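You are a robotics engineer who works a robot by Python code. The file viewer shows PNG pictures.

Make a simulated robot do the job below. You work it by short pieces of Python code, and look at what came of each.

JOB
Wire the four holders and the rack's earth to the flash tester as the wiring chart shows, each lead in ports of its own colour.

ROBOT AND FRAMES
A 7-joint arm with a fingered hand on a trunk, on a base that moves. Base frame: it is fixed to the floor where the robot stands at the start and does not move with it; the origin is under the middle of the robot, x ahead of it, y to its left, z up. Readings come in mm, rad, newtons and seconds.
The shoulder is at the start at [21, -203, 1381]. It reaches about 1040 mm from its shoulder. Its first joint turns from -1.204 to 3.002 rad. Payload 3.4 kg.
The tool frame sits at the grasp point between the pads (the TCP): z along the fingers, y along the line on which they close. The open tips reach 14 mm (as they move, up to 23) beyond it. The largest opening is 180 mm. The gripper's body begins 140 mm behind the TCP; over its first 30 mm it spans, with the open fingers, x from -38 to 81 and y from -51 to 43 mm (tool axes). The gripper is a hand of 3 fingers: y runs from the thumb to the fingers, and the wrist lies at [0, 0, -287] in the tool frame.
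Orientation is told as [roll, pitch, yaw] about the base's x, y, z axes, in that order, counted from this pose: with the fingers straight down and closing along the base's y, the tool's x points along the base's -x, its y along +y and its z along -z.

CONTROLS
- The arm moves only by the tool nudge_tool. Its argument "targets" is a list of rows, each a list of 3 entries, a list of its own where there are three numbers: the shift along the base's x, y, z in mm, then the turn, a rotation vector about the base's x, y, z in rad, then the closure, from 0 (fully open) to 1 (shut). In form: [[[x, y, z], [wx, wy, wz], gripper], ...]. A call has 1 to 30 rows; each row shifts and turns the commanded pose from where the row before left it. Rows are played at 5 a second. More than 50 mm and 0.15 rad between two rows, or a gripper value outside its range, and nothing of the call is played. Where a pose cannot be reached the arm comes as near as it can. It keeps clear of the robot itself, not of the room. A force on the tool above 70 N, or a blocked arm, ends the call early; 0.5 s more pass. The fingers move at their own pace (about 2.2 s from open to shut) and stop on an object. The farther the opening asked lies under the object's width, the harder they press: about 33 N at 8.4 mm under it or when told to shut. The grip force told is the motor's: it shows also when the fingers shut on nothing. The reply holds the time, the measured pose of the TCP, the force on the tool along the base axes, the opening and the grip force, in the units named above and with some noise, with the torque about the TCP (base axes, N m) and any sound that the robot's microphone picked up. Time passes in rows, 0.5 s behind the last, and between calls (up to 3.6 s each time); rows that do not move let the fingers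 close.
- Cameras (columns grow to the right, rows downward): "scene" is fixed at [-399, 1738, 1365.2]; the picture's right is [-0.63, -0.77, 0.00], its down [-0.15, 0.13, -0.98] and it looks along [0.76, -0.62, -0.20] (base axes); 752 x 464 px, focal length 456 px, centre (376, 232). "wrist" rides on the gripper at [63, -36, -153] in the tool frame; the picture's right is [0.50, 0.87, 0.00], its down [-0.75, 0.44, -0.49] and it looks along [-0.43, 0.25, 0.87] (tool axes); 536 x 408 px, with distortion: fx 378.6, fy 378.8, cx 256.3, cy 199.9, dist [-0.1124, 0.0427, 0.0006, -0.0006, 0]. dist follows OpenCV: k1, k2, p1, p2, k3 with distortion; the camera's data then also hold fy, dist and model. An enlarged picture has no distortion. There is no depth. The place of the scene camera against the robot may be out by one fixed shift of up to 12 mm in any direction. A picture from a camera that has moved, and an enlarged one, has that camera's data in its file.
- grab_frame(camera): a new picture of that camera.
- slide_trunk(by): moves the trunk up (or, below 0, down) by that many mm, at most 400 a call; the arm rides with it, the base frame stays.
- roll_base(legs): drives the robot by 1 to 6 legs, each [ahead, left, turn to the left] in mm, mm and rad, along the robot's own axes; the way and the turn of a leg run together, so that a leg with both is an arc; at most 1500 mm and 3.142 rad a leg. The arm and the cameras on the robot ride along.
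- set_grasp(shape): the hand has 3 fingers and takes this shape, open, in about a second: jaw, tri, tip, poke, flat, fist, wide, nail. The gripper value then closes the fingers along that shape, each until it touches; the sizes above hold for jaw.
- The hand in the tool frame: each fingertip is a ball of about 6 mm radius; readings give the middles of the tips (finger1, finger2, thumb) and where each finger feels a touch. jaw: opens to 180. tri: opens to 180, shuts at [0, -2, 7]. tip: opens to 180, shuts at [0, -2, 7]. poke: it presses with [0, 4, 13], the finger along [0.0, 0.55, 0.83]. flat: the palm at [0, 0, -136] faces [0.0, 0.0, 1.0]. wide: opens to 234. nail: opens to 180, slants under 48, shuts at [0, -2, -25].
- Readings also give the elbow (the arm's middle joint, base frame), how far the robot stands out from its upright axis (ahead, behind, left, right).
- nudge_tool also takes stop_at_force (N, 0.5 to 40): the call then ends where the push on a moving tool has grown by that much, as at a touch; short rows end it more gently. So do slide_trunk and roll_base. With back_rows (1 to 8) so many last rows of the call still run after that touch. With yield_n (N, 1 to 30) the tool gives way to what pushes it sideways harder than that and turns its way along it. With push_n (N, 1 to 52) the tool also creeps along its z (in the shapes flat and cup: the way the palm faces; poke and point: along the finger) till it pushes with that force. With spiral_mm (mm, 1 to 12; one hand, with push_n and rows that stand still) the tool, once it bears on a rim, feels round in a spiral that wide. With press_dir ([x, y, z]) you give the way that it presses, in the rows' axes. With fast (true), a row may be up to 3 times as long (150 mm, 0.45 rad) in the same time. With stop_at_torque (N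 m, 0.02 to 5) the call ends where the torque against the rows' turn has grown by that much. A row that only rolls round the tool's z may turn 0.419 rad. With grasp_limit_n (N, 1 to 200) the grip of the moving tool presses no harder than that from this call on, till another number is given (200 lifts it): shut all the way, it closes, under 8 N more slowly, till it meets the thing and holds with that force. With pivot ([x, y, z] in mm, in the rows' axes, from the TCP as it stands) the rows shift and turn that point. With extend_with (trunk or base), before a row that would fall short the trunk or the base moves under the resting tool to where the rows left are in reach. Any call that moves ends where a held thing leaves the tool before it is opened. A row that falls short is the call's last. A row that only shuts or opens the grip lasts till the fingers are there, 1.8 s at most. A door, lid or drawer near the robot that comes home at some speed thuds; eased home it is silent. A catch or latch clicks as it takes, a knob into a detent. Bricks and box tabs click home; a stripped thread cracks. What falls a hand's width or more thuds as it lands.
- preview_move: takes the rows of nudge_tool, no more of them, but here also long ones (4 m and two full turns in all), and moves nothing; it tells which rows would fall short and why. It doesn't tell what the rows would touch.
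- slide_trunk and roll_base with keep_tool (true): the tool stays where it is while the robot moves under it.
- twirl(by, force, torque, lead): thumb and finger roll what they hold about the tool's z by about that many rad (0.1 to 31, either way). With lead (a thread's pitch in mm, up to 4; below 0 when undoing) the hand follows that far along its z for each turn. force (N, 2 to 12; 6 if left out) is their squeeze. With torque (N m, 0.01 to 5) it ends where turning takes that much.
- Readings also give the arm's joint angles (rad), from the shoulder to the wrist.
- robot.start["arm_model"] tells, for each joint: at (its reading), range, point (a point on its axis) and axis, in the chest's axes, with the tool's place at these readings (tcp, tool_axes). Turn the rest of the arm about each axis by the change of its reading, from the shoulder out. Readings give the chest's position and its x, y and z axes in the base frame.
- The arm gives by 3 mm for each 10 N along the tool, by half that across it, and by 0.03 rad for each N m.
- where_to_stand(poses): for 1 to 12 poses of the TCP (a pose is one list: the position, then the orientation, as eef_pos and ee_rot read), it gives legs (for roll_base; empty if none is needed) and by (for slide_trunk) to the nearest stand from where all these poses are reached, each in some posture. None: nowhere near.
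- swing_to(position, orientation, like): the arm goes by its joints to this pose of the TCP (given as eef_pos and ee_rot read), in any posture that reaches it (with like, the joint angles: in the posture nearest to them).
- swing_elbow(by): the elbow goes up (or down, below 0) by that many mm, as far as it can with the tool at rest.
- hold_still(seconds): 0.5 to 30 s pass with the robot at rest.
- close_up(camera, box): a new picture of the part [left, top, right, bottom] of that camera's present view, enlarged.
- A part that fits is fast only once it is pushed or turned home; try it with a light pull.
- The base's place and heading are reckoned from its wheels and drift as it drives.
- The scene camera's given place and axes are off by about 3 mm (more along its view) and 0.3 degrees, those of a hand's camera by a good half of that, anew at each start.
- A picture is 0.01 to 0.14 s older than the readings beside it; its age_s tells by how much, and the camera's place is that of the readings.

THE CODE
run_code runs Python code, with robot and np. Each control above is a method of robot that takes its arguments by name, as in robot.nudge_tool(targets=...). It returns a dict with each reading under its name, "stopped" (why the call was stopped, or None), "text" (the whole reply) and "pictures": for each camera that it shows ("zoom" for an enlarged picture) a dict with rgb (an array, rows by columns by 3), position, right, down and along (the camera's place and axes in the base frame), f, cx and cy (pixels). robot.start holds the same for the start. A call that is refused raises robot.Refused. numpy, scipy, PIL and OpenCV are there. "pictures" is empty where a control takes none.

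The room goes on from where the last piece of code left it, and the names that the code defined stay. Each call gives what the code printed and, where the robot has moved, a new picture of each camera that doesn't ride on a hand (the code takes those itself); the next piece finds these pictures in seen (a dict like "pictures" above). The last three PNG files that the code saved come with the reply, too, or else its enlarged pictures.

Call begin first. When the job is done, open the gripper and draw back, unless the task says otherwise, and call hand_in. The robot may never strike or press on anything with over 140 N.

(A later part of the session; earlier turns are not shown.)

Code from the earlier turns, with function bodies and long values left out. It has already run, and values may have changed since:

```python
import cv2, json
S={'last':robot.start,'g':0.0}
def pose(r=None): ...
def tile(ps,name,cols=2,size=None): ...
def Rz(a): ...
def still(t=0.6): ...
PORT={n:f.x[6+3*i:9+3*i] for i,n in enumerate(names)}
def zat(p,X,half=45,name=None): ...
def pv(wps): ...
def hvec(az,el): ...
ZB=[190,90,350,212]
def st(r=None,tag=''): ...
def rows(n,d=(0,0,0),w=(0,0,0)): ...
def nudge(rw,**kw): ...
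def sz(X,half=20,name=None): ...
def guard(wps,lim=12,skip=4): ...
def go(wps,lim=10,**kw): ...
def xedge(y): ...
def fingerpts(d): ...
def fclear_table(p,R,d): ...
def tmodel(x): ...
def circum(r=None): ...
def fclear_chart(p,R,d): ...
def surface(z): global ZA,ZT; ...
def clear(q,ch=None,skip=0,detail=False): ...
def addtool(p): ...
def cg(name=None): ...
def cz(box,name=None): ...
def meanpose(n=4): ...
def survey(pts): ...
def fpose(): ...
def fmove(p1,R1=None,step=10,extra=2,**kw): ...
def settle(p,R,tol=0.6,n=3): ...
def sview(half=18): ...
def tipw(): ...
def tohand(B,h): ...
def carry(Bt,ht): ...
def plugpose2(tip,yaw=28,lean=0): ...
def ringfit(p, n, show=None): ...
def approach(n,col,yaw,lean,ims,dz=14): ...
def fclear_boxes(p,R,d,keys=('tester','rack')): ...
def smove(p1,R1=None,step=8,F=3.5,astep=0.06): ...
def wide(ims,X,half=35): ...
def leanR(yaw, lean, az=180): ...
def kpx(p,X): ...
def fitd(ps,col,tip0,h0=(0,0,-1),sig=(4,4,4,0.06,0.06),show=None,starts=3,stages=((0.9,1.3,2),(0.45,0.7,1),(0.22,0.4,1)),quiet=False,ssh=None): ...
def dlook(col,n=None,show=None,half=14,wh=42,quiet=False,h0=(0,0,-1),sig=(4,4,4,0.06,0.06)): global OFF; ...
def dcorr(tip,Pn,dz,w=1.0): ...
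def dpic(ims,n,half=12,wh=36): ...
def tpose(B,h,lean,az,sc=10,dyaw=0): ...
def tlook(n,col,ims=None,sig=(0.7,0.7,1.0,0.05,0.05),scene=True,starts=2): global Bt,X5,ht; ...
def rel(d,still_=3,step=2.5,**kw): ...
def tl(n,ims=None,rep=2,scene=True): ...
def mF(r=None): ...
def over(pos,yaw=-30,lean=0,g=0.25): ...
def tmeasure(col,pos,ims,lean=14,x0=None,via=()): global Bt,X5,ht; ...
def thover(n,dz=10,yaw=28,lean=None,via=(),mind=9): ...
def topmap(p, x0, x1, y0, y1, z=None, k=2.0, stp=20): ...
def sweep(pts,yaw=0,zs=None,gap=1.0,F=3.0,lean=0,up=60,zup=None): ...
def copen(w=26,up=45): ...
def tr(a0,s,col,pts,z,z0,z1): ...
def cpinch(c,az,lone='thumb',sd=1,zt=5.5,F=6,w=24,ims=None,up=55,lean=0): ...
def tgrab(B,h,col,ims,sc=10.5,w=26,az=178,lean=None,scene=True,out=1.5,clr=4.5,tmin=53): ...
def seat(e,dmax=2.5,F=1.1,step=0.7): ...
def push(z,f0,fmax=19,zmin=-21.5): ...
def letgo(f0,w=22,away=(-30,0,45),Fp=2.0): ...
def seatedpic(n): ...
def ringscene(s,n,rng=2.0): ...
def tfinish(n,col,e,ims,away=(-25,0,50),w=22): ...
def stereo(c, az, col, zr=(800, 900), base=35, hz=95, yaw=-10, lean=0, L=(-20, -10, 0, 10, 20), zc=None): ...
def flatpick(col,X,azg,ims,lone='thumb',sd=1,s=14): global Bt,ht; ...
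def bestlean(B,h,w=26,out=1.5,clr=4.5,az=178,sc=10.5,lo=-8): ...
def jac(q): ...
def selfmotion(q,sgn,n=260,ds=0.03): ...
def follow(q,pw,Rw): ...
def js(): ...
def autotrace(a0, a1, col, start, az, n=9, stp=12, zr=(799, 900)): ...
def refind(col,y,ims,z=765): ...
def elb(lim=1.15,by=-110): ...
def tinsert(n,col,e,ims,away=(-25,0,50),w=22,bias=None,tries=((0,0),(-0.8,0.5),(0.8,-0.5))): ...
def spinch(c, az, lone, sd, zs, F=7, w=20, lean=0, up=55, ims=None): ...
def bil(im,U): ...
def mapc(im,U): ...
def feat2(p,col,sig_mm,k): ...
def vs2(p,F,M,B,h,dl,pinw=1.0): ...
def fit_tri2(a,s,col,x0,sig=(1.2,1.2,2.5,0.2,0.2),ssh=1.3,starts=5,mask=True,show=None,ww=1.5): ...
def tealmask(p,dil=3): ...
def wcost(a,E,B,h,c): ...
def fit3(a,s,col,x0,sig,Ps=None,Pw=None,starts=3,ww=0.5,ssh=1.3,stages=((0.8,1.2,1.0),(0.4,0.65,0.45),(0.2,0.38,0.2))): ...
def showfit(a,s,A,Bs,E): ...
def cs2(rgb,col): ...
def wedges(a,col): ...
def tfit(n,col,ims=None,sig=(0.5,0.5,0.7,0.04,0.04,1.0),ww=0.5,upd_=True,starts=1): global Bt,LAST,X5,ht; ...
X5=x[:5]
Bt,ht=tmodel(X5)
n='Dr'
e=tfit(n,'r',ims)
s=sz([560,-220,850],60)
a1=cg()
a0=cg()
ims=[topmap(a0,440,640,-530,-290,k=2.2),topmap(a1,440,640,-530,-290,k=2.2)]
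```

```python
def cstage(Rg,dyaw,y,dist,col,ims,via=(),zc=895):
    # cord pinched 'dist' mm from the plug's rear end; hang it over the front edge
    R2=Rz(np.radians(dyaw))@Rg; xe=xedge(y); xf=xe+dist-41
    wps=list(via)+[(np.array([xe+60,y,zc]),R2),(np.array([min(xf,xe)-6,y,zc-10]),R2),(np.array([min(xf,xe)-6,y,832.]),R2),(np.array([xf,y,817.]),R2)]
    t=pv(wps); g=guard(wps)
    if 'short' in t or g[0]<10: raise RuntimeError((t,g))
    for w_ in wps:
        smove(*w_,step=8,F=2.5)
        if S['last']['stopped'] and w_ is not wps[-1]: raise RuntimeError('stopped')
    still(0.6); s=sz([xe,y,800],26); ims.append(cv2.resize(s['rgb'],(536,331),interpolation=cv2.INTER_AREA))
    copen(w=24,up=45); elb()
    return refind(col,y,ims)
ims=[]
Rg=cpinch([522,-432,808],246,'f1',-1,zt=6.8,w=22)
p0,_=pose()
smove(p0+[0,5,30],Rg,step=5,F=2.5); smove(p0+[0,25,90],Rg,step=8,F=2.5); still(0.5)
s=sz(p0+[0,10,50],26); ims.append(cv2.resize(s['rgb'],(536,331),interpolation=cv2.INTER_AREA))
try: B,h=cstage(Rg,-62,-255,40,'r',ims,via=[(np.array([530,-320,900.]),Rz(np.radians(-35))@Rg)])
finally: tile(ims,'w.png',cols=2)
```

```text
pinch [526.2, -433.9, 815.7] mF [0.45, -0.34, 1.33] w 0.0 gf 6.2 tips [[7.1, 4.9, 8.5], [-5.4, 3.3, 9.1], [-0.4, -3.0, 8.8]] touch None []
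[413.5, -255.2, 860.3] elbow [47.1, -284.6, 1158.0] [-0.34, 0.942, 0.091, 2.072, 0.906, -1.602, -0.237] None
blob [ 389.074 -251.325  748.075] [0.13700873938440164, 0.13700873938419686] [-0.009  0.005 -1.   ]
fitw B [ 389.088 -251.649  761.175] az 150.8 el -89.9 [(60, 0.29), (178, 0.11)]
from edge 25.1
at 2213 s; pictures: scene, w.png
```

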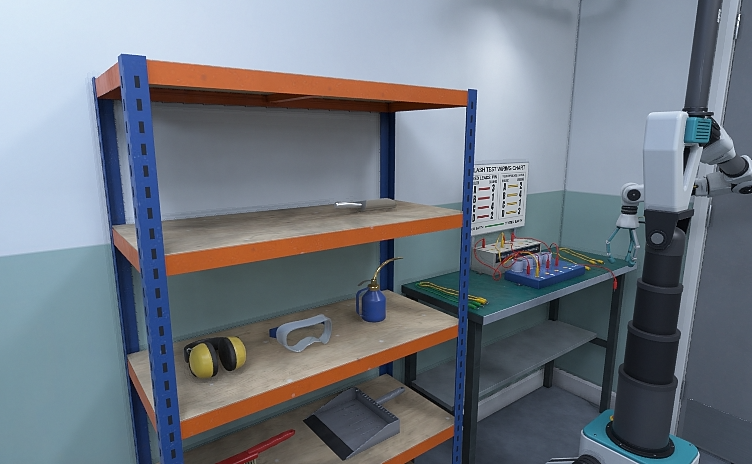

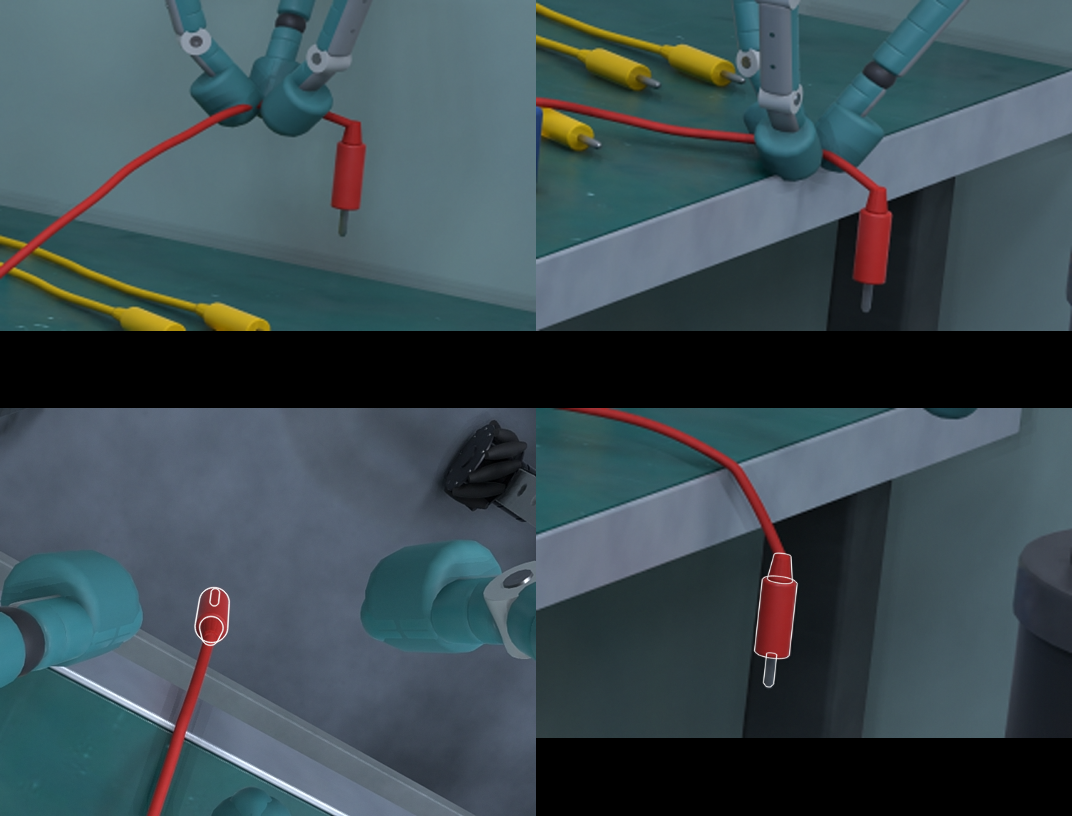

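```python
def tmeasure(col,pos,ims,lean=14,x0=None,via=(),yaw=28):
    global X5,Bt,ht
    Rv=leanR(yaw,lean,180); p0,Ra=pose()
    wps=[(np.array([min(p0[0]+12,xedge(p0[1])-28),p0[1],max(p0[2],860)]),leanR(28,lean,180))]+[(np.array(v,float),Rv) for v in via]+[(np.array(pos,float),Rv)]
    t=pv(wps); g=guard(wps)
    if 'short' in t or g[0]<8: raise RuntimeError((t,g))
    for w_ in wps:
        smove(*w_,step=12,F=2.5)
        if S['last']['stopped']: raise RuntimeError('stopped')
        elb()
    still(0.6)
    x0=np.r_[circum(),12,0.2,0.12] if x0 is None else x0
    a=cz(ZB); s=sview()
    x,A,Bs,E=fit3(a,s,col,x0,(1.2,1.2,2.5,0.15,0.15),starts=3)
    X5=x[:5]; Bt,ht=tmodel(X5); ims.append(showfit(a,s,A,Bs,E))
ims=[]
ln=tgrab(B,h,'r',None,lean=30,out=0); js(); elb()
tmeasure('r',[495,-110,990],ims,via=[(450,-220,950)],x0=np.r_[circum(),12,0.18,0.07]); js()
def pclear(p,R,d,ports):
    # clearance of the finger links to standing plugs (as 45 mm posts of radius 6)
    o=fingerpts(d); P=o[0] if isinstance(o,tuple) else o; rad=o[1] if isinstance(o,tuple) else 7
    Wp=p+np.asarray(P)[:,:3]@R.T; out={}
    for k in ports:
        c=PORT[k]; dz=np.maximum(Wp[:,2]-(c[2]+40),0); r=np.hypot(Wp[:,0]-c[0],Wp[:,1]-c[1])-np.where(Wp[:,2]<c[2]+31,6,3.5)
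        out[k]=round(float(np.min(np.hypot(np.maximum(r,0),dz)-7.5)),1)
    return out
for yaw in (0,8,15,28,42,50):
    for ln in (3,7):
        p1,R1=plugpose2(PORT['2r']+[0,0,-15],yaw,ln)
        print(yaw,ln,'chart %.1f'%fclear_chart(p1+[0.5*ln,0,0],R1,10),pclear(p1,R1,10,['2y','1r','3r']),end=' | ')
    print()
tile(ims,'w.png',cols=1)
```

```text
lean 30 t 60 clear 12.0
grip pt off [ 2.  -0.1 -0. ] h [-0.  0. -1.] None
12N [386.2, -252.2, 756.2] mF [0.02, 0.11, -0.05] w 9.0 gf 11.4 tips [[7.7, 5.8, 6.0], [-11.2, 6.2, 7.1], [0.3, -6.5, 6.2]] touch [[3.7, 3.6, 7.2], [-8.7, 5.0, 6.4], [-1.8, -3.2, 6.9]] []
[358.2, -251.7, 785.5] elbow [-124.5, -210.4, 1164.3] [-0.888, 0.648, 0.236, 2.107, 0.475, -0.742, -1.815] None
[451.2, -218.9, 947.7] elbow [27.1, -272.0, 1144.7] [-0.387, 0.864, 0.265, 2.32, 0.841, -1.627, -1.656] None
fit3 c [-2.3  3.8] s 10.9 h [0.183 0.085 0.979] tip [ 3.5  6.6 37.9] sh [-1.   0.2] in 50/137 [-75, -75, -75]
[492.7, -111.7, 989.9] elbow [121.6, -278.2, 1148.2] [0.002, 0.937, -0.162, 2.419, 0.838, -1.763, -1.314] None
0 3 chart -0.0 {'2y': 2.1, '1r': 44.0, '3r': 26.0} | 0 7 chart 3.6 {'2y': 1.0, '1r': 42.9, '3r': 27.1} | 
8 3 chart 3.7 {'2y': -3.4, '1r': 40.0, '3r': 24.3} | 8 7 chart 6.6 {'2y': -4.5, '1r': 39.0, '3r': 25.0} | 
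15 3 chart 6.6 {'2y': -7.5, '1r': 36.8, '3r': 23.9} | 15 7 chart 9.5 {'2y': -7.5, '1r': 35.9, '3r': 24.1} | 
28 3 chart 12.8 {'2y': -7.0, '1r': 31.8, '3r': 25.7} | 28 7 chart 15.6 {'2y': -7.5, '1r': 31.4, '3r': 25.1} | 
42 3 chart 1.6 {'2y': 2.4, '1r': 28.7, '3r': 31.0} | 42 7 chart 7.3 {'2y': 1.5, '1r': 28.9, '3r': 29.7} | 
50 3 chart -5.2 {'2y': 7.9, '1r': 28.1, '3r': 35.0} | 50 7 chart 0.6 {'2y': 7.0, '1r': 28.5, '3r': 33.5} |
at 2246 s; pictures: scene, w.png
```

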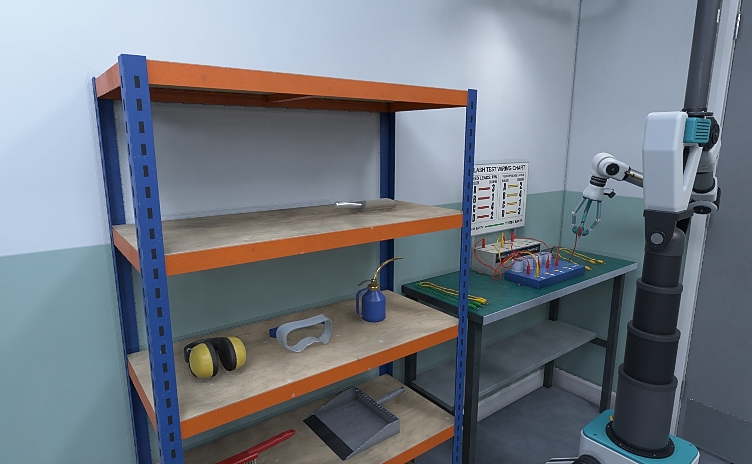

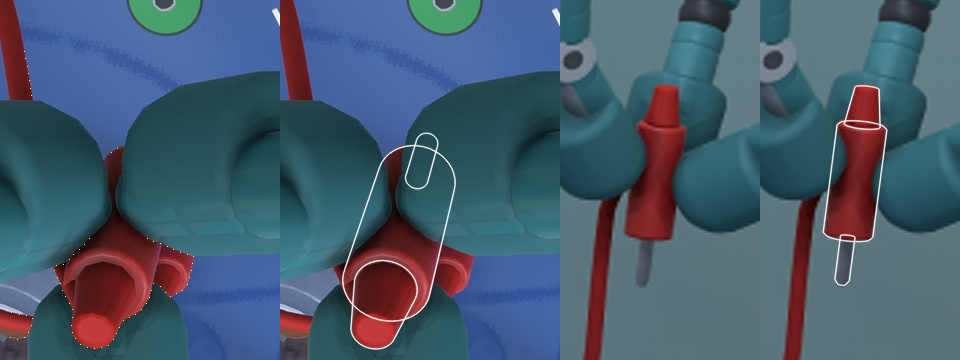

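```python
for yaw in (-8,-4,0,42,46,50):
    for ln in (6,9,12):
        p1,R1=plugpose2(PORT['2r']+[0,0,-15],yaw,ln); p1=p1+[0.5*ln,0,0]
        print(yaw,ln,'chart %.1f/%.1f'%(fclear_chart(p1,R1,4),fclear_chart(p1,R1,8)),'2y',pclear(p1,R1,4,['2y'])['2y'],'top',fclear_boxes(p1,R1,4)['tester'],end=' | ')
    print()
```

```text
-8 6 chart 5.8/2.2 2y 7.7 top 8.0 | -8 9 chart 7.9/4.4 2y 7.2 top 7.5 | -8 12 chart 10.1/6.6 2y 6.8 top 6.9 | 
-4 6 chart 6.7/3.3 2y 5.5 top 8.0 | -4 9 chart 8.9/5.5 2y 5.0 top 7.5 | -4 12 chart 11.0/7.7 2y 4.5 top 6.9 | 
0 6 chart 7.8/4.5 2y 3.3 top 8.0 | 0 9 chart 9.9/6.7 2y 2.8 top 7.5 | 0 12 chart 12.1/8.9 2y 2.3 top 6.9 | 
42 6 chart 9.9/7.2 2y 4.8 top 8.3 | 42 9 chart 14.2/11.5 2y 4.3 top 7.9 | 42 12 chart 18.0/15.4 2y 3.9 top 7.5 | 
46 6 chart 6.7/3.9 2y 7.0 top 8.3 | 46 9 chart 11.0/8.2 2y 6.5 top 8.0 | 46 12 chart 15.3/12.5 2y 6.2 top 7.6 | 
50 6 chart 3.7/0.7 2y 9.3 top 8.4 | 50 9 chart 8.0/5.0 2y 8.9 top 8.1 | 50 12 chart 12.4/9.4 2y 8.5 top 7.7 |
at 2246 s; pictures: none, as the robot has not moved
```

```python
ims=[]
n='2r'
p1,R1=plugpose2(PORT[n]+[0,0,12],-6,8)
wps=[(np.array([540,-50,1130.]),leanR(15,16)),(np.array([580,90,1190.]),R1),(np.array([660,120,1120.]),R1),(np.array([735,75,1030.]),R1)]
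print(pv(wps),guard(wps))
for w_ in wps:
    smove(*w_,step=12,F=2.2)
    if S['last']['stopped']: break
still(0.5); st(); js()
s=sz([660,50,950],50); ims.append(s['rgb']); ims.append(cg()['rgb'])
tile(ims,'w.png',cols=2)
```

```text
every row is in reach (63.199349189346094, 'chart', array([ 735.,   75., 1030.]))
 [734.8, 74.2, 1029.4] mF [0.22, -0.28, -0.14] w 8.6 gf 12.0 tips [[8.6, 3.5, 6.9], [-11.2, 7.2, 7.6], [0.0, -5.9, 6.5]] touch [[3.9, 4.4, 6.9], [-7.5, 5.2, 5.9], [-1.1, -2.5, 5.2]] []
[734.8, 74.2, 1029.4] elbow [408.9, -175.0, 1296.2] [1.306, 0.635, -1.48, 1.782, 1.014, -1.52, -0.307] None
at 2272 s; pictures: scene, w.png
```

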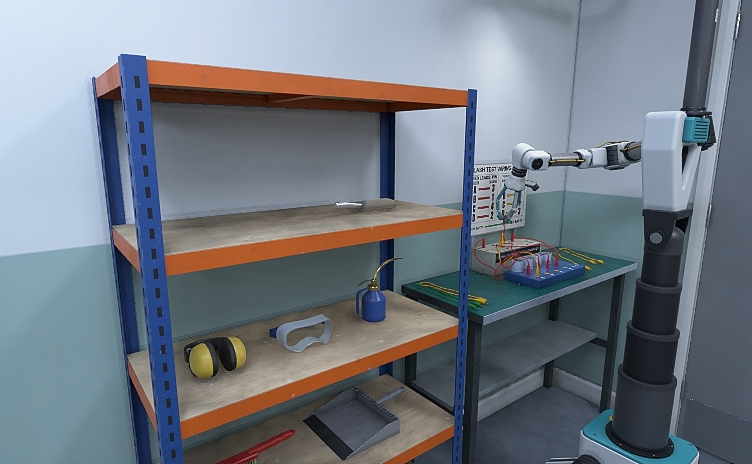

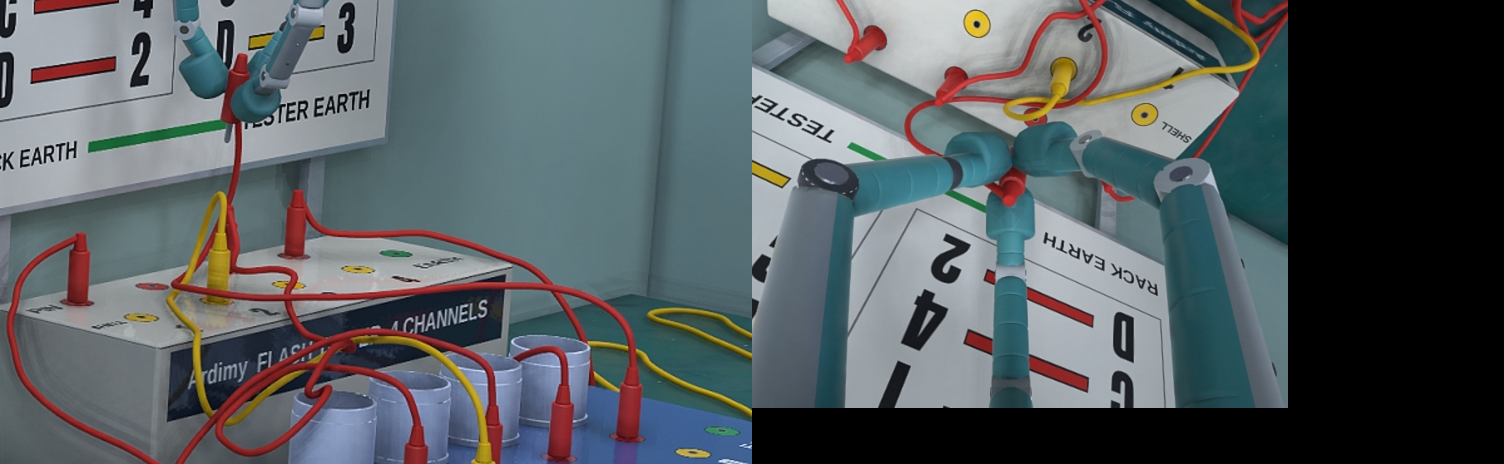

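```python
ims=[]
wps=[(p1+[-8,2,38],R1),(p1,R1)]
print(pv(wps),guard(wps),fclear_chart(*wps[0],4),fclear_chart(*wps[1],4))
smove(*wps[0],step=8,F=1.8); smove(*wps[1],step=4,F=1.8); nudge(rows(3)); st()
e=tfit(n,'r',ims,upd_=False)
s=sz([770,70,925],22); ims.append(np.hstack([s['rgb'][:408,100:650],cg()['rgb']]))
tile(ims,'w.png',cols=1)
```

```text
every row is in reach (24.51117729811267, 'chart', array([774.,  84., 951.])) 19.241557515686395 11.173557515686412
 [773.2, 84.8, 951.8] mF [0.08, 0.39, 0.23] w 0.0 gf 2.0 tips [[6.7, 3.2, 8.2], [-5.6, 5.7, 8.9], [0.4, -2.4, 9.1]] touch None ['stopped in row 3: the held thing left the tool; the commanded pose is now the measured one']
fit3 c [-2.5  4. ] s 10.2 h [0.147 0.111 0.983] tip [ 2.3  7.6 38.7] sh [ 1.5 -0. ] in 4/155 [-16]
  err [ 3.47  2.22 10.3 ] (prior [ 1.11  1.24 11.97] ) h [ 0.178  0.027 -0.984] ring 14 0.54 [-2.1  0.2]
at 2279 s; pictures: scene, w.png
```

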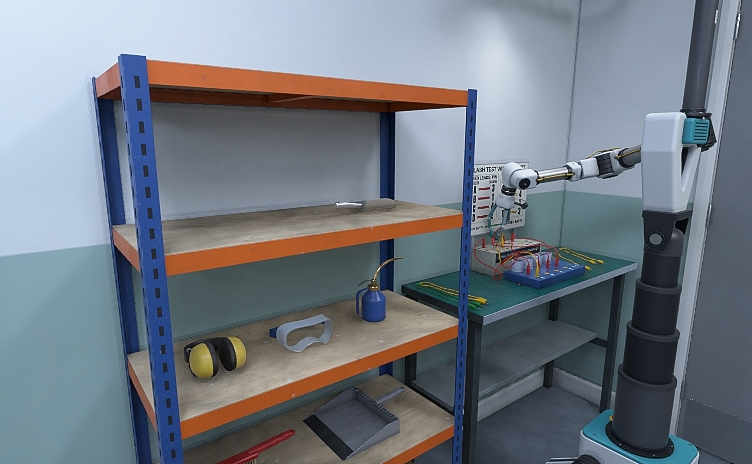

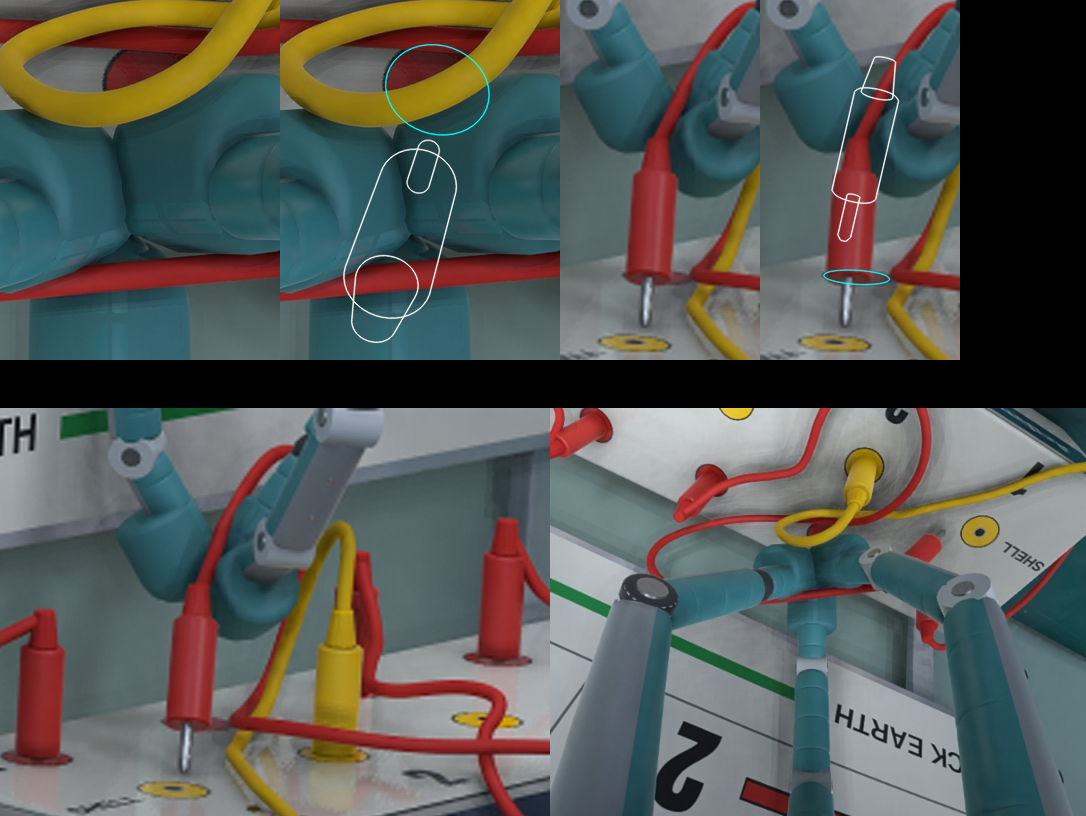

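```python
ims=[]
S['g']=1.0
nudge(rows(1),grasp_limit_n=6)
p0,Ra=pose()
smove(p0+[-12,0,45],Ra,step=5,F=1.8); still(0.5)
s=sz([750,100,960],26); ims.append(s['rgb'])
smove(p0+[-50,10,130],Ra,step=6,F=1.8); still(0.5); st()
s=sz([720,100,990],34); ims.append(s['rgb'])
tile(ims,'w.png',cols=2)
```

```text
[723.4, 93.4, 1081.6] mF [0.26, 0.21, -0.21] w 0.0 gf 6.1 tips [[5.3, 3.3, 9.1], [-4.7, 4.9, 9.0], [-0.1, -0.5, 7.4]] touch None []
at 2287 s; pictures: scene, w.png
```

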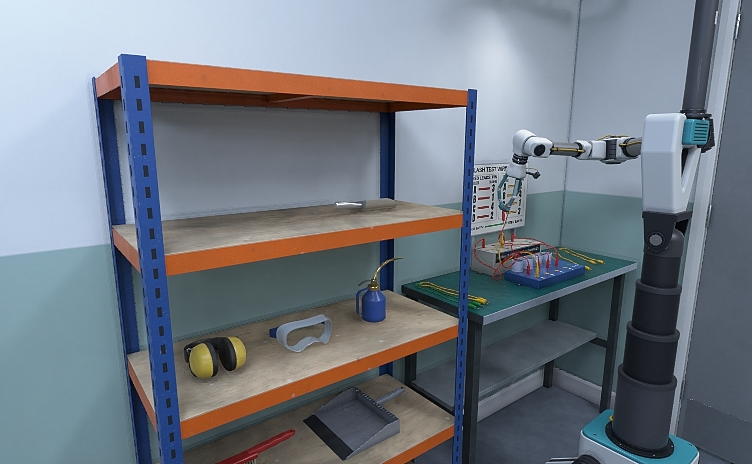

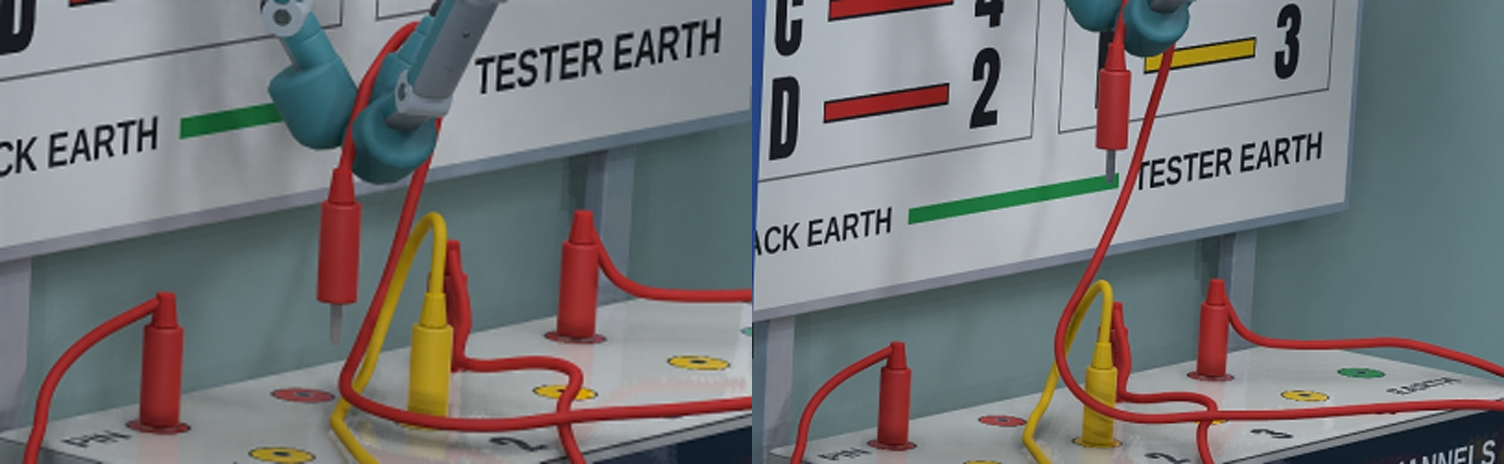

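```python
ims=[]
Rv=leanR(20,5); R2=leanR(70,0); y=-250; xe=xedge(y)
wps=[(np.array([690,90,1200.]),leanR(0,10)),(np.array([600,-40,1180.]),Rv),(np.array([560,-200,1040.]),leanR(50,0)),(np.array([xe+70,y,920.]),R2),(np.array([xe+5,y,890.]),R2)]
print(pv(wps),guard(wps))
for w_ in wps:
    smove(*w_,step=10,F=2.2); elb()
    if S['last']['stopped']: break
still(0.5); st(); js()
s=sz([470,-200,870],40); ims.append(s['rgb']); ims.append(cg()['rgb'])
tile(ims,'w.png',cols=2)
```

```text
every row is in reach (84.36460788465664, 'chart', array([ 707.,   92., 1141.]))
[560.4, -203.4, 1039.4] elbow [219.1, -302.3, 1239.3] [0.546, 1.072, -0.445, 1.955, 1.22, -1.861, -1.871] None
[483.5, -249.5, 921.1] elbow [119.5, -293.6, 1181.2] [-0.019, 1.009, -0.093, 1.986, 1.007, -1.695, -2.389] None
 [418.4, -249.0, 887.5] mF [-0.22, 0.24, -0.53] w 0.0 gf 5.8 tips [[5.3, 3.3, 9.1], [-4.7, 4.9, 9.0], [-0.1, -0.5, 7.4]] touch None []
[418.4, -249.0, 887.5] elbow [57.3, -295.2, 1187.0] [-0.325, 0.997, 0.072, 2.098, 0.951, -1.604, -2.389] None
at 2323 s; pictures: scene, w.png
```

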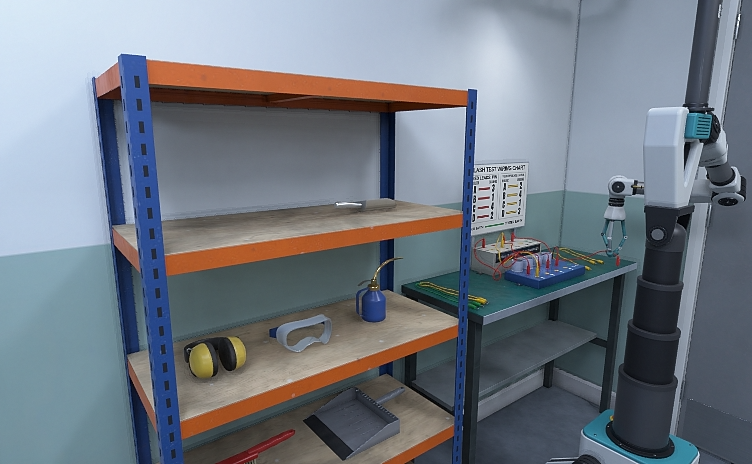

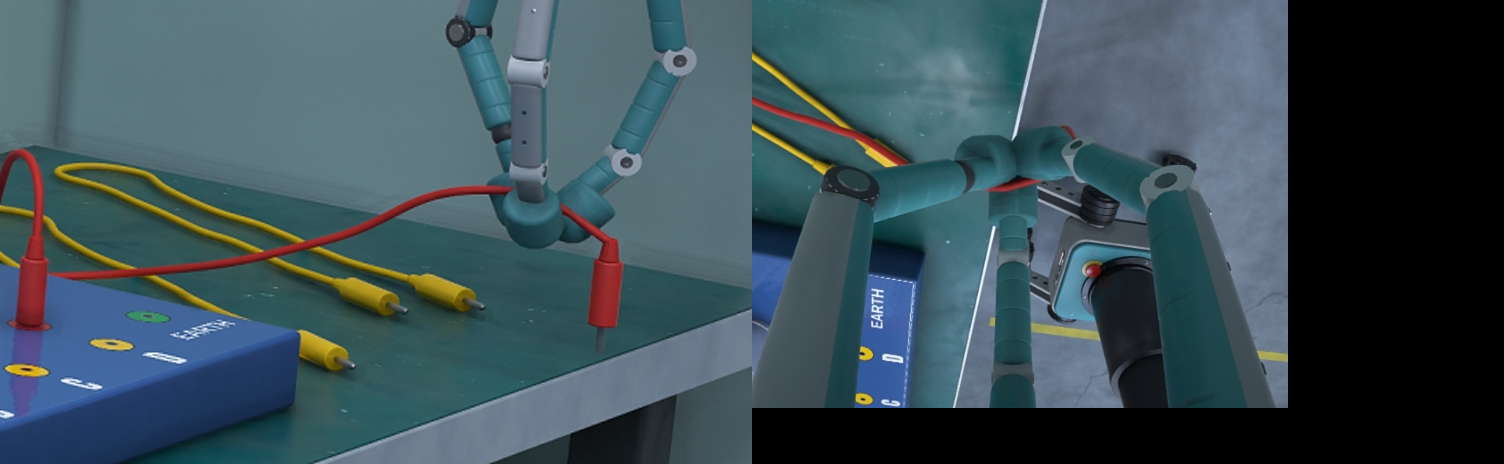

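```python
ims=[]
smove([xe-1,y,818],R2,step=8,F=2.2)
S['g']=1-14/180; nudge(rows(4)); S['g']=1-34/180; nudge(rows(6))
s=sz([xe,y,800],26); ims.append(cv2.resize(s['rgb'],(536,331),interpolation=cv2.INTER_AREA))
rel([0,0,50],step=5,still_=1,stop_at_force=2.0); elb()
try: B,h=refind('r',y,ims)
finally: tile(ims,'w.png',cols=3)
```

```text
blob [ 389.637 -227.569  749.792] [0.09066287944470217, 0.09066287944472547] [-0.015  0.01  -1.   ]
fitw B [ 389.929 -227.818  762.765] az 147.4 el -89.5 [(60, 0.28), (178, 0.07)]
from edge 25.1
at 2336 s; pictures: scene, w.png
```

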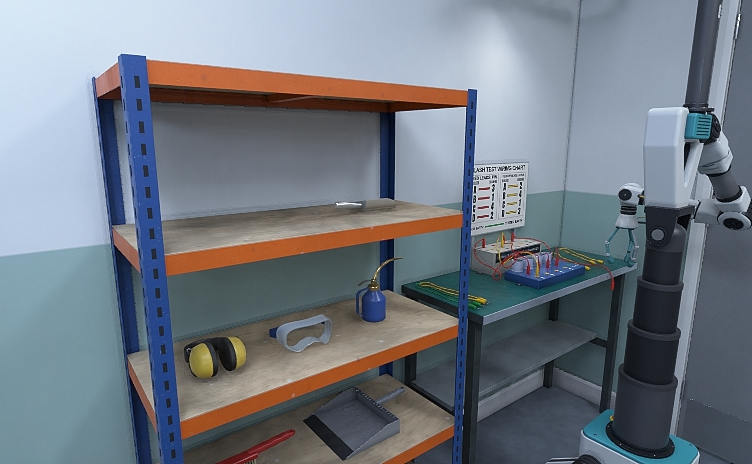

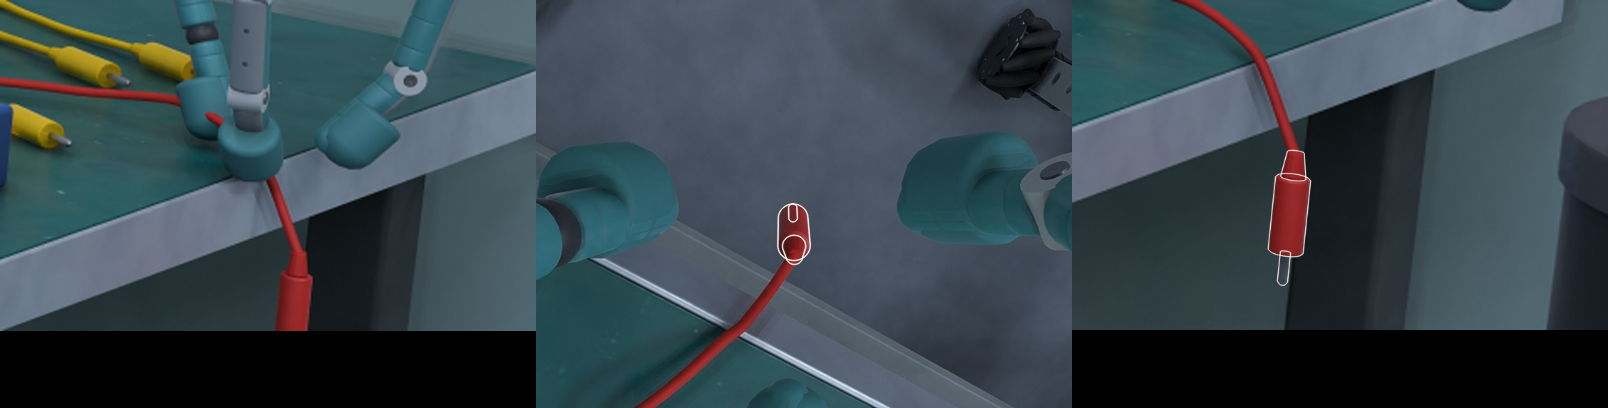

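```python
def gaps(k=3):
    T=[]
    for i in range(k):
        T.append(S['last']['fingertips'])
        if i<k-1: nudge(rows(1))
    T=np.mean(T,0); g=[np.linalg.norm(T[i,:2]-T[j,:2]) for i,j in ((0,1),(0,2),(1,2))]
    return np.round(g,1)
def tgrab(B,h,col,ims,sc=10.5,w=26,az=178,lean=None,scene=True,out=1.5,clr=4.5,tmin=53,F=9):
    u=hvec(np.radians(az),0)
    def tp_(B,h,lean):
        pg,Rg=tpose(B,h,lean,az,sc); return pg+u*out,Rg
    if lean is None: lean=bestlean(B,h,w=w,out=out,clr=clr)
    pg,Rg=tp_(B,h,lean)
    t=90-np.degrees(np.arccos(Rg[:,2]@h))
    print('lean',lean,'t %.0f'%t,'clear %.1f'%fclear_table(pg,Rg,w/2))
    if t<tmin: raise RuntimeError('t too small')
    off=u*(9+0.5*max(lean,0))+np.array([0,0,max(0,26-0.7*max(lean,0))])
    go([(pg+off+u*15+[0,0,max(45,835-pg[2]-off[2])],Rg)],g=1-(w+6)/180,step=25)
    S['g']=1-w/180
    smove(pg+off+u*10*(lean>12),Rg,step=10,F=3)
    nudge(rows(3))
    a0=cg(); a=zat(a0,B+10*h,70); ps=[a]+([sz(B+12*h,18)] if scene else [])
    B,h=fitd(ps,col,B+43*h,h0=h,sig=(3,3,3,0.08,0.08),starts=2,quiet=True)
    pg,Rg=tp_(B,h,lean); smove(pg,Rg,step=5,F=2.5)
    for tr_ in range(4):
        nudge(rows(3))
        a0=cg(); a=zat(a0,B+10*h,70); ps=[a]+([sz(B+12*h,18)] if scene else [])
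        B,h=fitd(ps,col,B+43*h,h0=h,sig=(3,3,3,0.08,0.08),show=ims if tr_==0 else None,starts=2,quiet=True)
        d=a['tR'].T@(B+sc*h+u*out-a['tp'])-[0,0,6.5]; print('grip pt off',d.round(1),'h',h.round(2))
        if np.linalg.norm(d)>6.5 or S['last']['stopped']: raise RuntimeError('off')
        if np.linalg.norm(d)>1.6: rel(a['tR']@d*0.7,still_=2,stop_at_force=2.5)
        S['g']=1.0
        nudge(rows(8),grasp_limit_n=F); g=gaps(); print('  gaps',g,'w',S['last']['width'])
        if S['last']['width']<3.5: raise RuntimeError('empty?')
        if g.max()-g.min()<3.0 or tr_==3: break
        S['g']=1-w/180; nudge(rows(8))
    p0,Ra=pose()
    smove(p0+u*(6+0.7*max(lean,0))+[0,0,30],Rg,step=6,F=2.5)
    return lean
def push(z,f0,fmax=19,zmin=-21.5):
    _,Ra=pose(); h=Ra@ht; L=43-X5[2]+z*0.7
    lat=h[:2]*L; log=[]; snap=False; i=0
    while z>zmin:
        d=np.r_[lat/3 if i<3 else (0,0),-0.8 if i<3 else -1.3]; i+=1
        r=nudge(rows(1,tuple(d.tolist()))+rows(2),**({'grasp_limit_n':12} if i==4 else {})); z+=d[2]
        f=mF()-f0; log.append('%.0f:%.1f'%(z,f[2]))
        if 'snap' in r['text'] or 'click' in r['text']: snap=True; break
        if f[2]>fmax: break
        if i>=5 and f[2]<1.2: print('  force lost'); break
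        if np.hypot(f[0],f[1])>5.5: print('  side force',f); break
    print('  push',' '.join(log),'side',f[:2].round(1),'SNAP' if snap else 'NO SNAP'); return snap
ims=[]
ln=tgrab(B,h,'r',None,lean=27,out=0); js(); elb()
tmeasure('r',[495,-110,990],ims,via=[(450,-220,950)],x0=np.r_[circum(),12,0.18,0.07]); print(gaps())
for yaw in (-6,):
    for ln in (6,8,10):
        p1,R1=plugpose2(PORT['2r']+[0,0,-15],yaw,ln); p1=p1+[0.5*ln,0,0]
        print(yaw,ln,'chart %.1f/%.1f'%(fclear_chart(p1,R1,4),fclear_chart(p1,R1,8)),'2y',pclear(p1,R1,4,['2y'])['2y'],end=' | ')
tile(ims,'w.png',cols=1)
```

```text
lean 27 t 63 clear 10.5
grip pt off [-0.7 -1.4 -1.4] h [-0.01  0.   -1.  ]
  gaps [19.3 15.7 17.1] w 8.9
grip pt off [2.4 0.9 3.3] h [-0.01 -0.   -1.  ]
  gaps [15.8 17.  18.3] w 10.7
[360.6, -228.3, 785.5] elbow [-120.1, -159.9, 1118.3] [-0.768, 0.492, 0.264, 2.145, 0.485, -0.962, -1.974] None
fit3 c [-1.5 -0.7] s 9.8 h [0.197 0.104 0.975] tip [ 5.   2.7 38.9] sh [-0.3 -0.2] in 59/137 [-73, -48, -48]
[16.6 16.2 19.1]
-6 6 chart 5.6/2.1 2y 10.9 | -6 8 chart 7.0/3.6 2y 10.6 | -6 10 chart 8.5/5.1 2y 10.3 |
at 2376 s; pictures: scene, w.png
```

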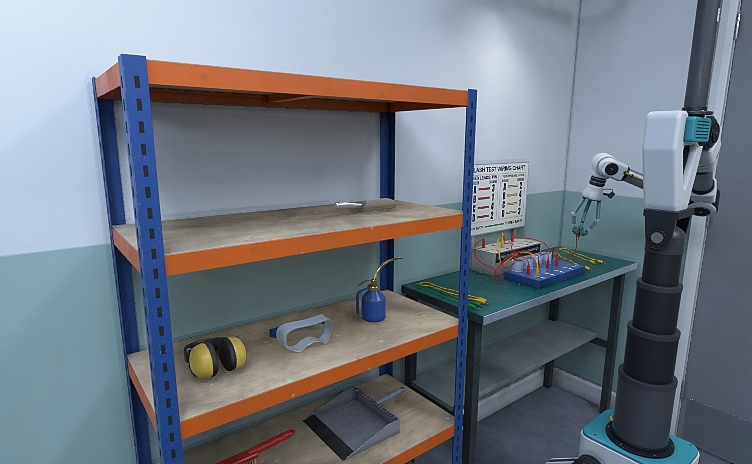

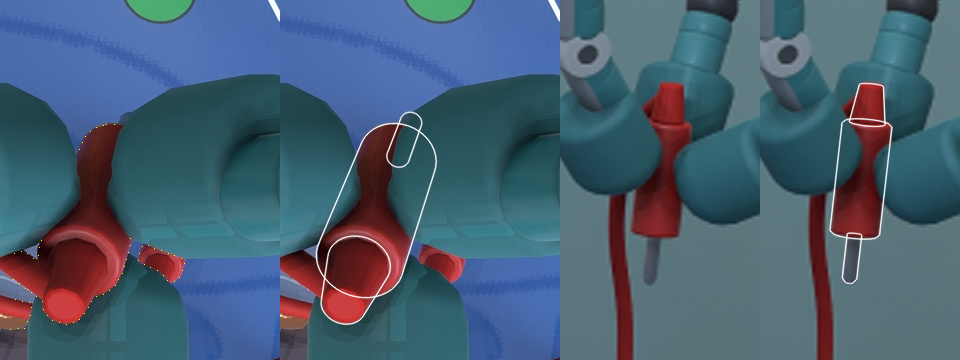

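```python
ims=[]
n='2r'
p1,R1=plugpose2(PORT[n]+[0,0,11],-2,8)
wps=[(np.array([540,-50,1130.]),leanR(15,16)),(np.array([580,90,1190.]),R1),(np.array([660,120,1120.]),R1),(np.array([735,80,1030.]),R1),(p1+[-8,2,38],R1),(p1,R1)]
print(pv(wps),guard(wps),fclear_chart(p1,R1,4))
for i,w_ in enumerate(wps):
    smove(*w_,step=(12,12,12,12,8,4)[i],F=2.0)
    if S['last']['stopped']: break
nudge(rows(3)); st(); print(gaps())
e=tfit(n,'r',ims,upd_=False)
s=sz([770,70,925],22); ims.append(np.hstack([s['rgb'][:408,100:650],cg()['rgb']]))
tile(ims,'w.png',cols=1)
```

```text
every row is in reach (26.44641247132415, 'chart', array([775.,  88., 951.])) 11.647159131104218
 [774.1, 89.3, 952.6] mF [-0.14, 0.08, 0.01] w 10.7 gf 7.7 tips [[7.5, 2.5, 6.8], [-9.1, 5.5, 6.7], [0.2, -10.5, 6.9]] touch [[3.3, 1.0, 6.3], [-6.0, 3.6, 7.5], [-1.3, -6.9, 6.2]] []
[16.9 14.9 18.5]
fit3 c [-1.6 -1.2] s 10.1 h [0.161 0.092 0.983] tip [ 3.7  1.8 38.8] sh [-1.5 -0. ] in 60/111 [-66]
  err [ 1.35 -0.07 11.63] (prior [0.97 0.94 9.82] ) h [ 0.175 -0.017 -0.984] ring 23 0.79 [-2.8  0.8]
at 2407 s; pictures: scene, w.png
```

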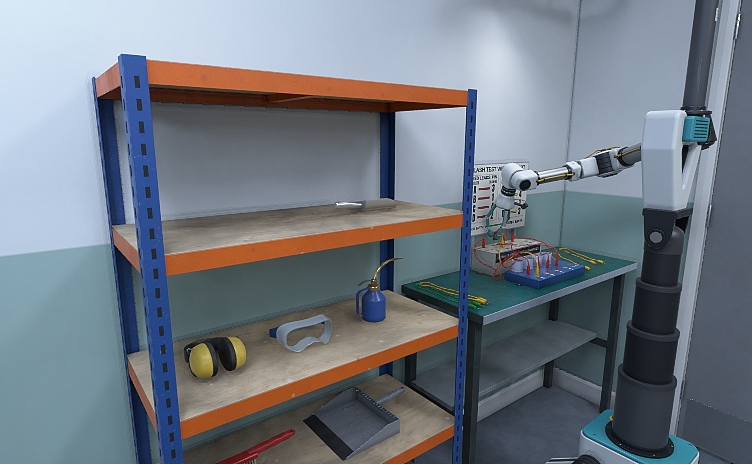

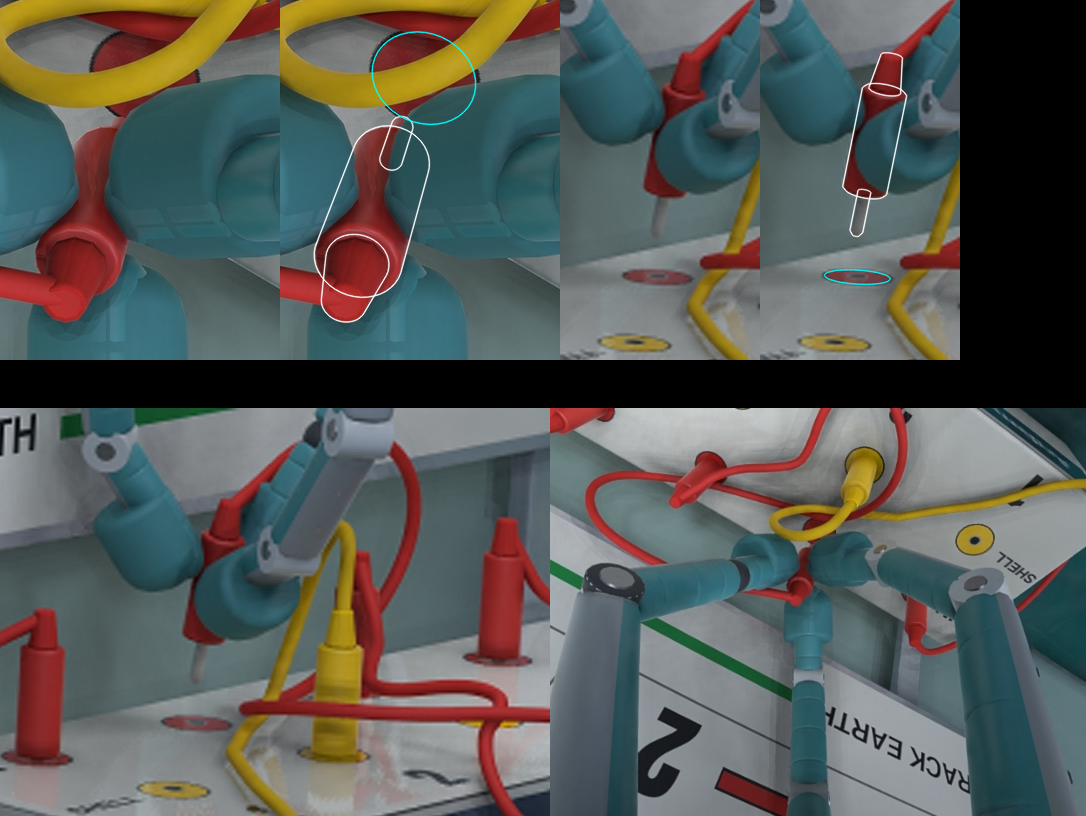

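```python
ims=[]
print(n, gaps())
e=tfit(n,'r',ims,upd_=True)
print(e, gaps())
tile(ims,'w.png',2)
```

```text
2r [16.9 14.9 18.5]
fit3 c [-1.6 -1.2] s 10.1 h [0.162 0.092 0.983] tip [ 3.7  1.9 38.8] sh [-1.6 -0. ] in 60/111 [-65]
  err [ 1.29 -0.06 11.66] (prior [0.98 0.95 9.82] ) h [ 0.174 -0.017 -0.985] ring 23 0.80 [-2.8  0.8]
[ 1.29  -0.057 11.661] [16.9 14.9 18.5]
at 2408 s; pictures: scene, w.png
```

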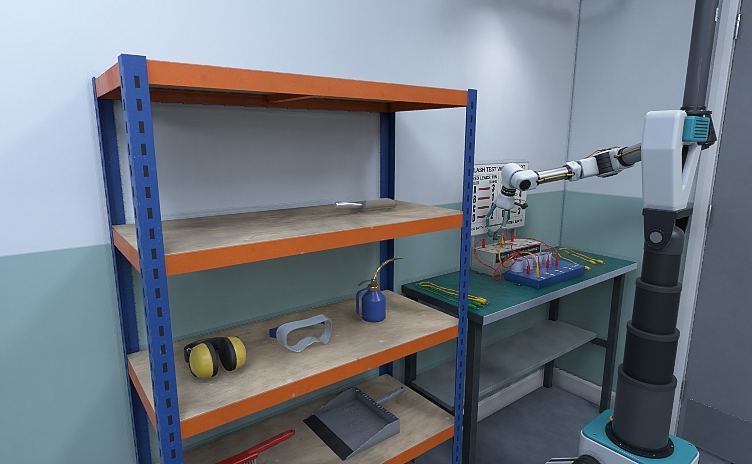

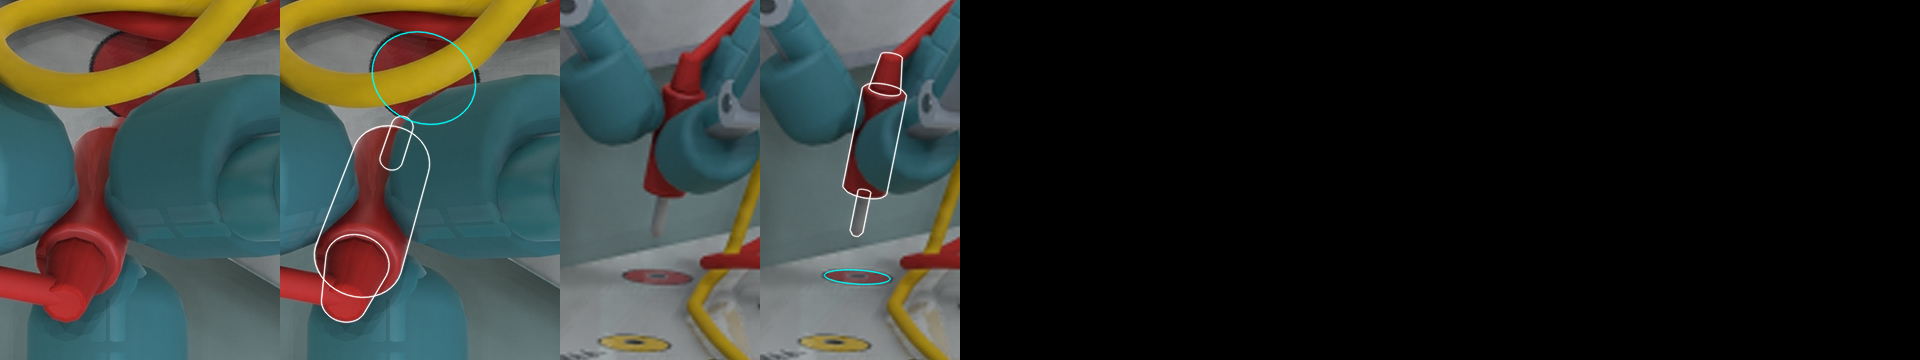

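```python
ims=[]
ok,f0=tinsert(n,'r',e,ims,away=(-30,0,50),w=18)
print(ok,f0,pose()[0])
tile(ims,'w.png',2)
```

```text
fit3 c [-1.7 -1. ] s 9.8 h [0.163 0.079 0.984] tip [ 3.7  1.6 39.2] sh [ 1.2 -0. ] in 48/116 [-68]
  err [-0.04 -1.01  1.61] (prior [-0.89 -0.84  2.91] ) h [ 0.174 -0.027 -0.984] ring 20 0.69 [-1.4  1.5]
  seat 0.9:-0.0 0.2:-0.2 -0.5:0.0 -1.1:-0.0 -1.8:0.9 -2.5:1.2
fit3 c [-1.6 -0.8] s 10.1 h [0.172 0.092 0.981] tip [ 4.1  2.2 38.8] sh [-0.3 -0. ] in 50/104 [-69]
  err [-0.5   0.26 -1.65] (prior [ 0.01 -0.05 -1.74] ) h [ 0.165 -0.016 -0.986] ring 20 0.73 [-2.2 -1.3]
  push -3:2.0 -4:3.0 -5:3.9 -6:4.0 -8:3.7 -9:3.4 -10:5.4 -11:6.1 -13:7.7 -14:8.4 -15:9.5 -17:11.0 -18:10.3 side [-2. -0.] SNAP
  pull [3.2, 2.2, -0.1, -1.1, -3.0] HELD
True [-0.08  0.01 -0.05] [ 737.8   93.  1006.2]
at 2439 s; pictures: scene, w.png
```

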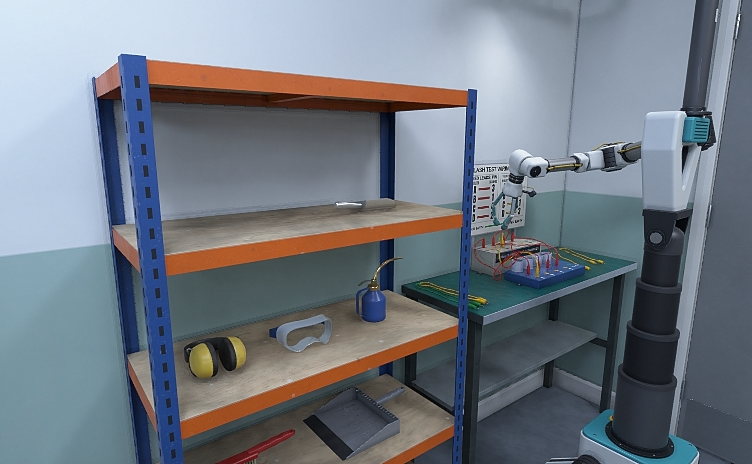

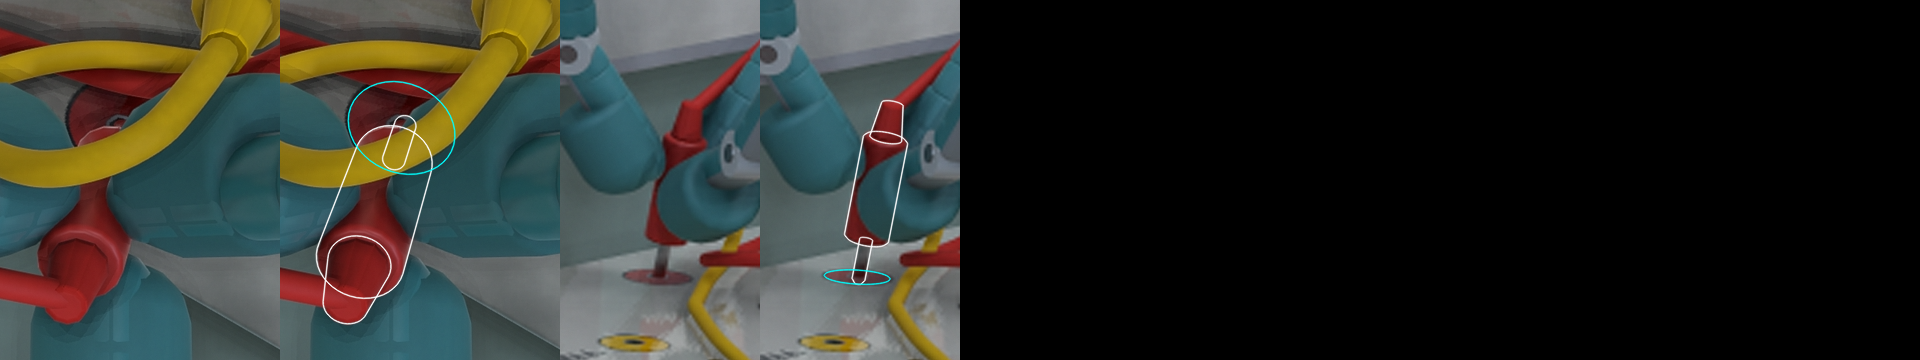

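```python
p=robot.grab_frame(camera='wrist')['pictures']['wrist']
from PIL import Image
Image.fromarray(p['rgb']).resize((1072,816),Image.LANCZOS).save('a.png')
z=robot.close_up(camera='scene',box=[465,195,595,295])['pictures']['zoom']
Image.fromarray(z['rgb']).save('b.png')
print(pose())
```

```text
(array([ 737.8,   93. , 1006.2]), array([[-0.943,  0.06 ,  0.327],
       [ 0.024,  0.993, -0.113],
       [-0.332, -0.099, -0.938]]))
at 2439 s; pictures: a.png, b.png
```

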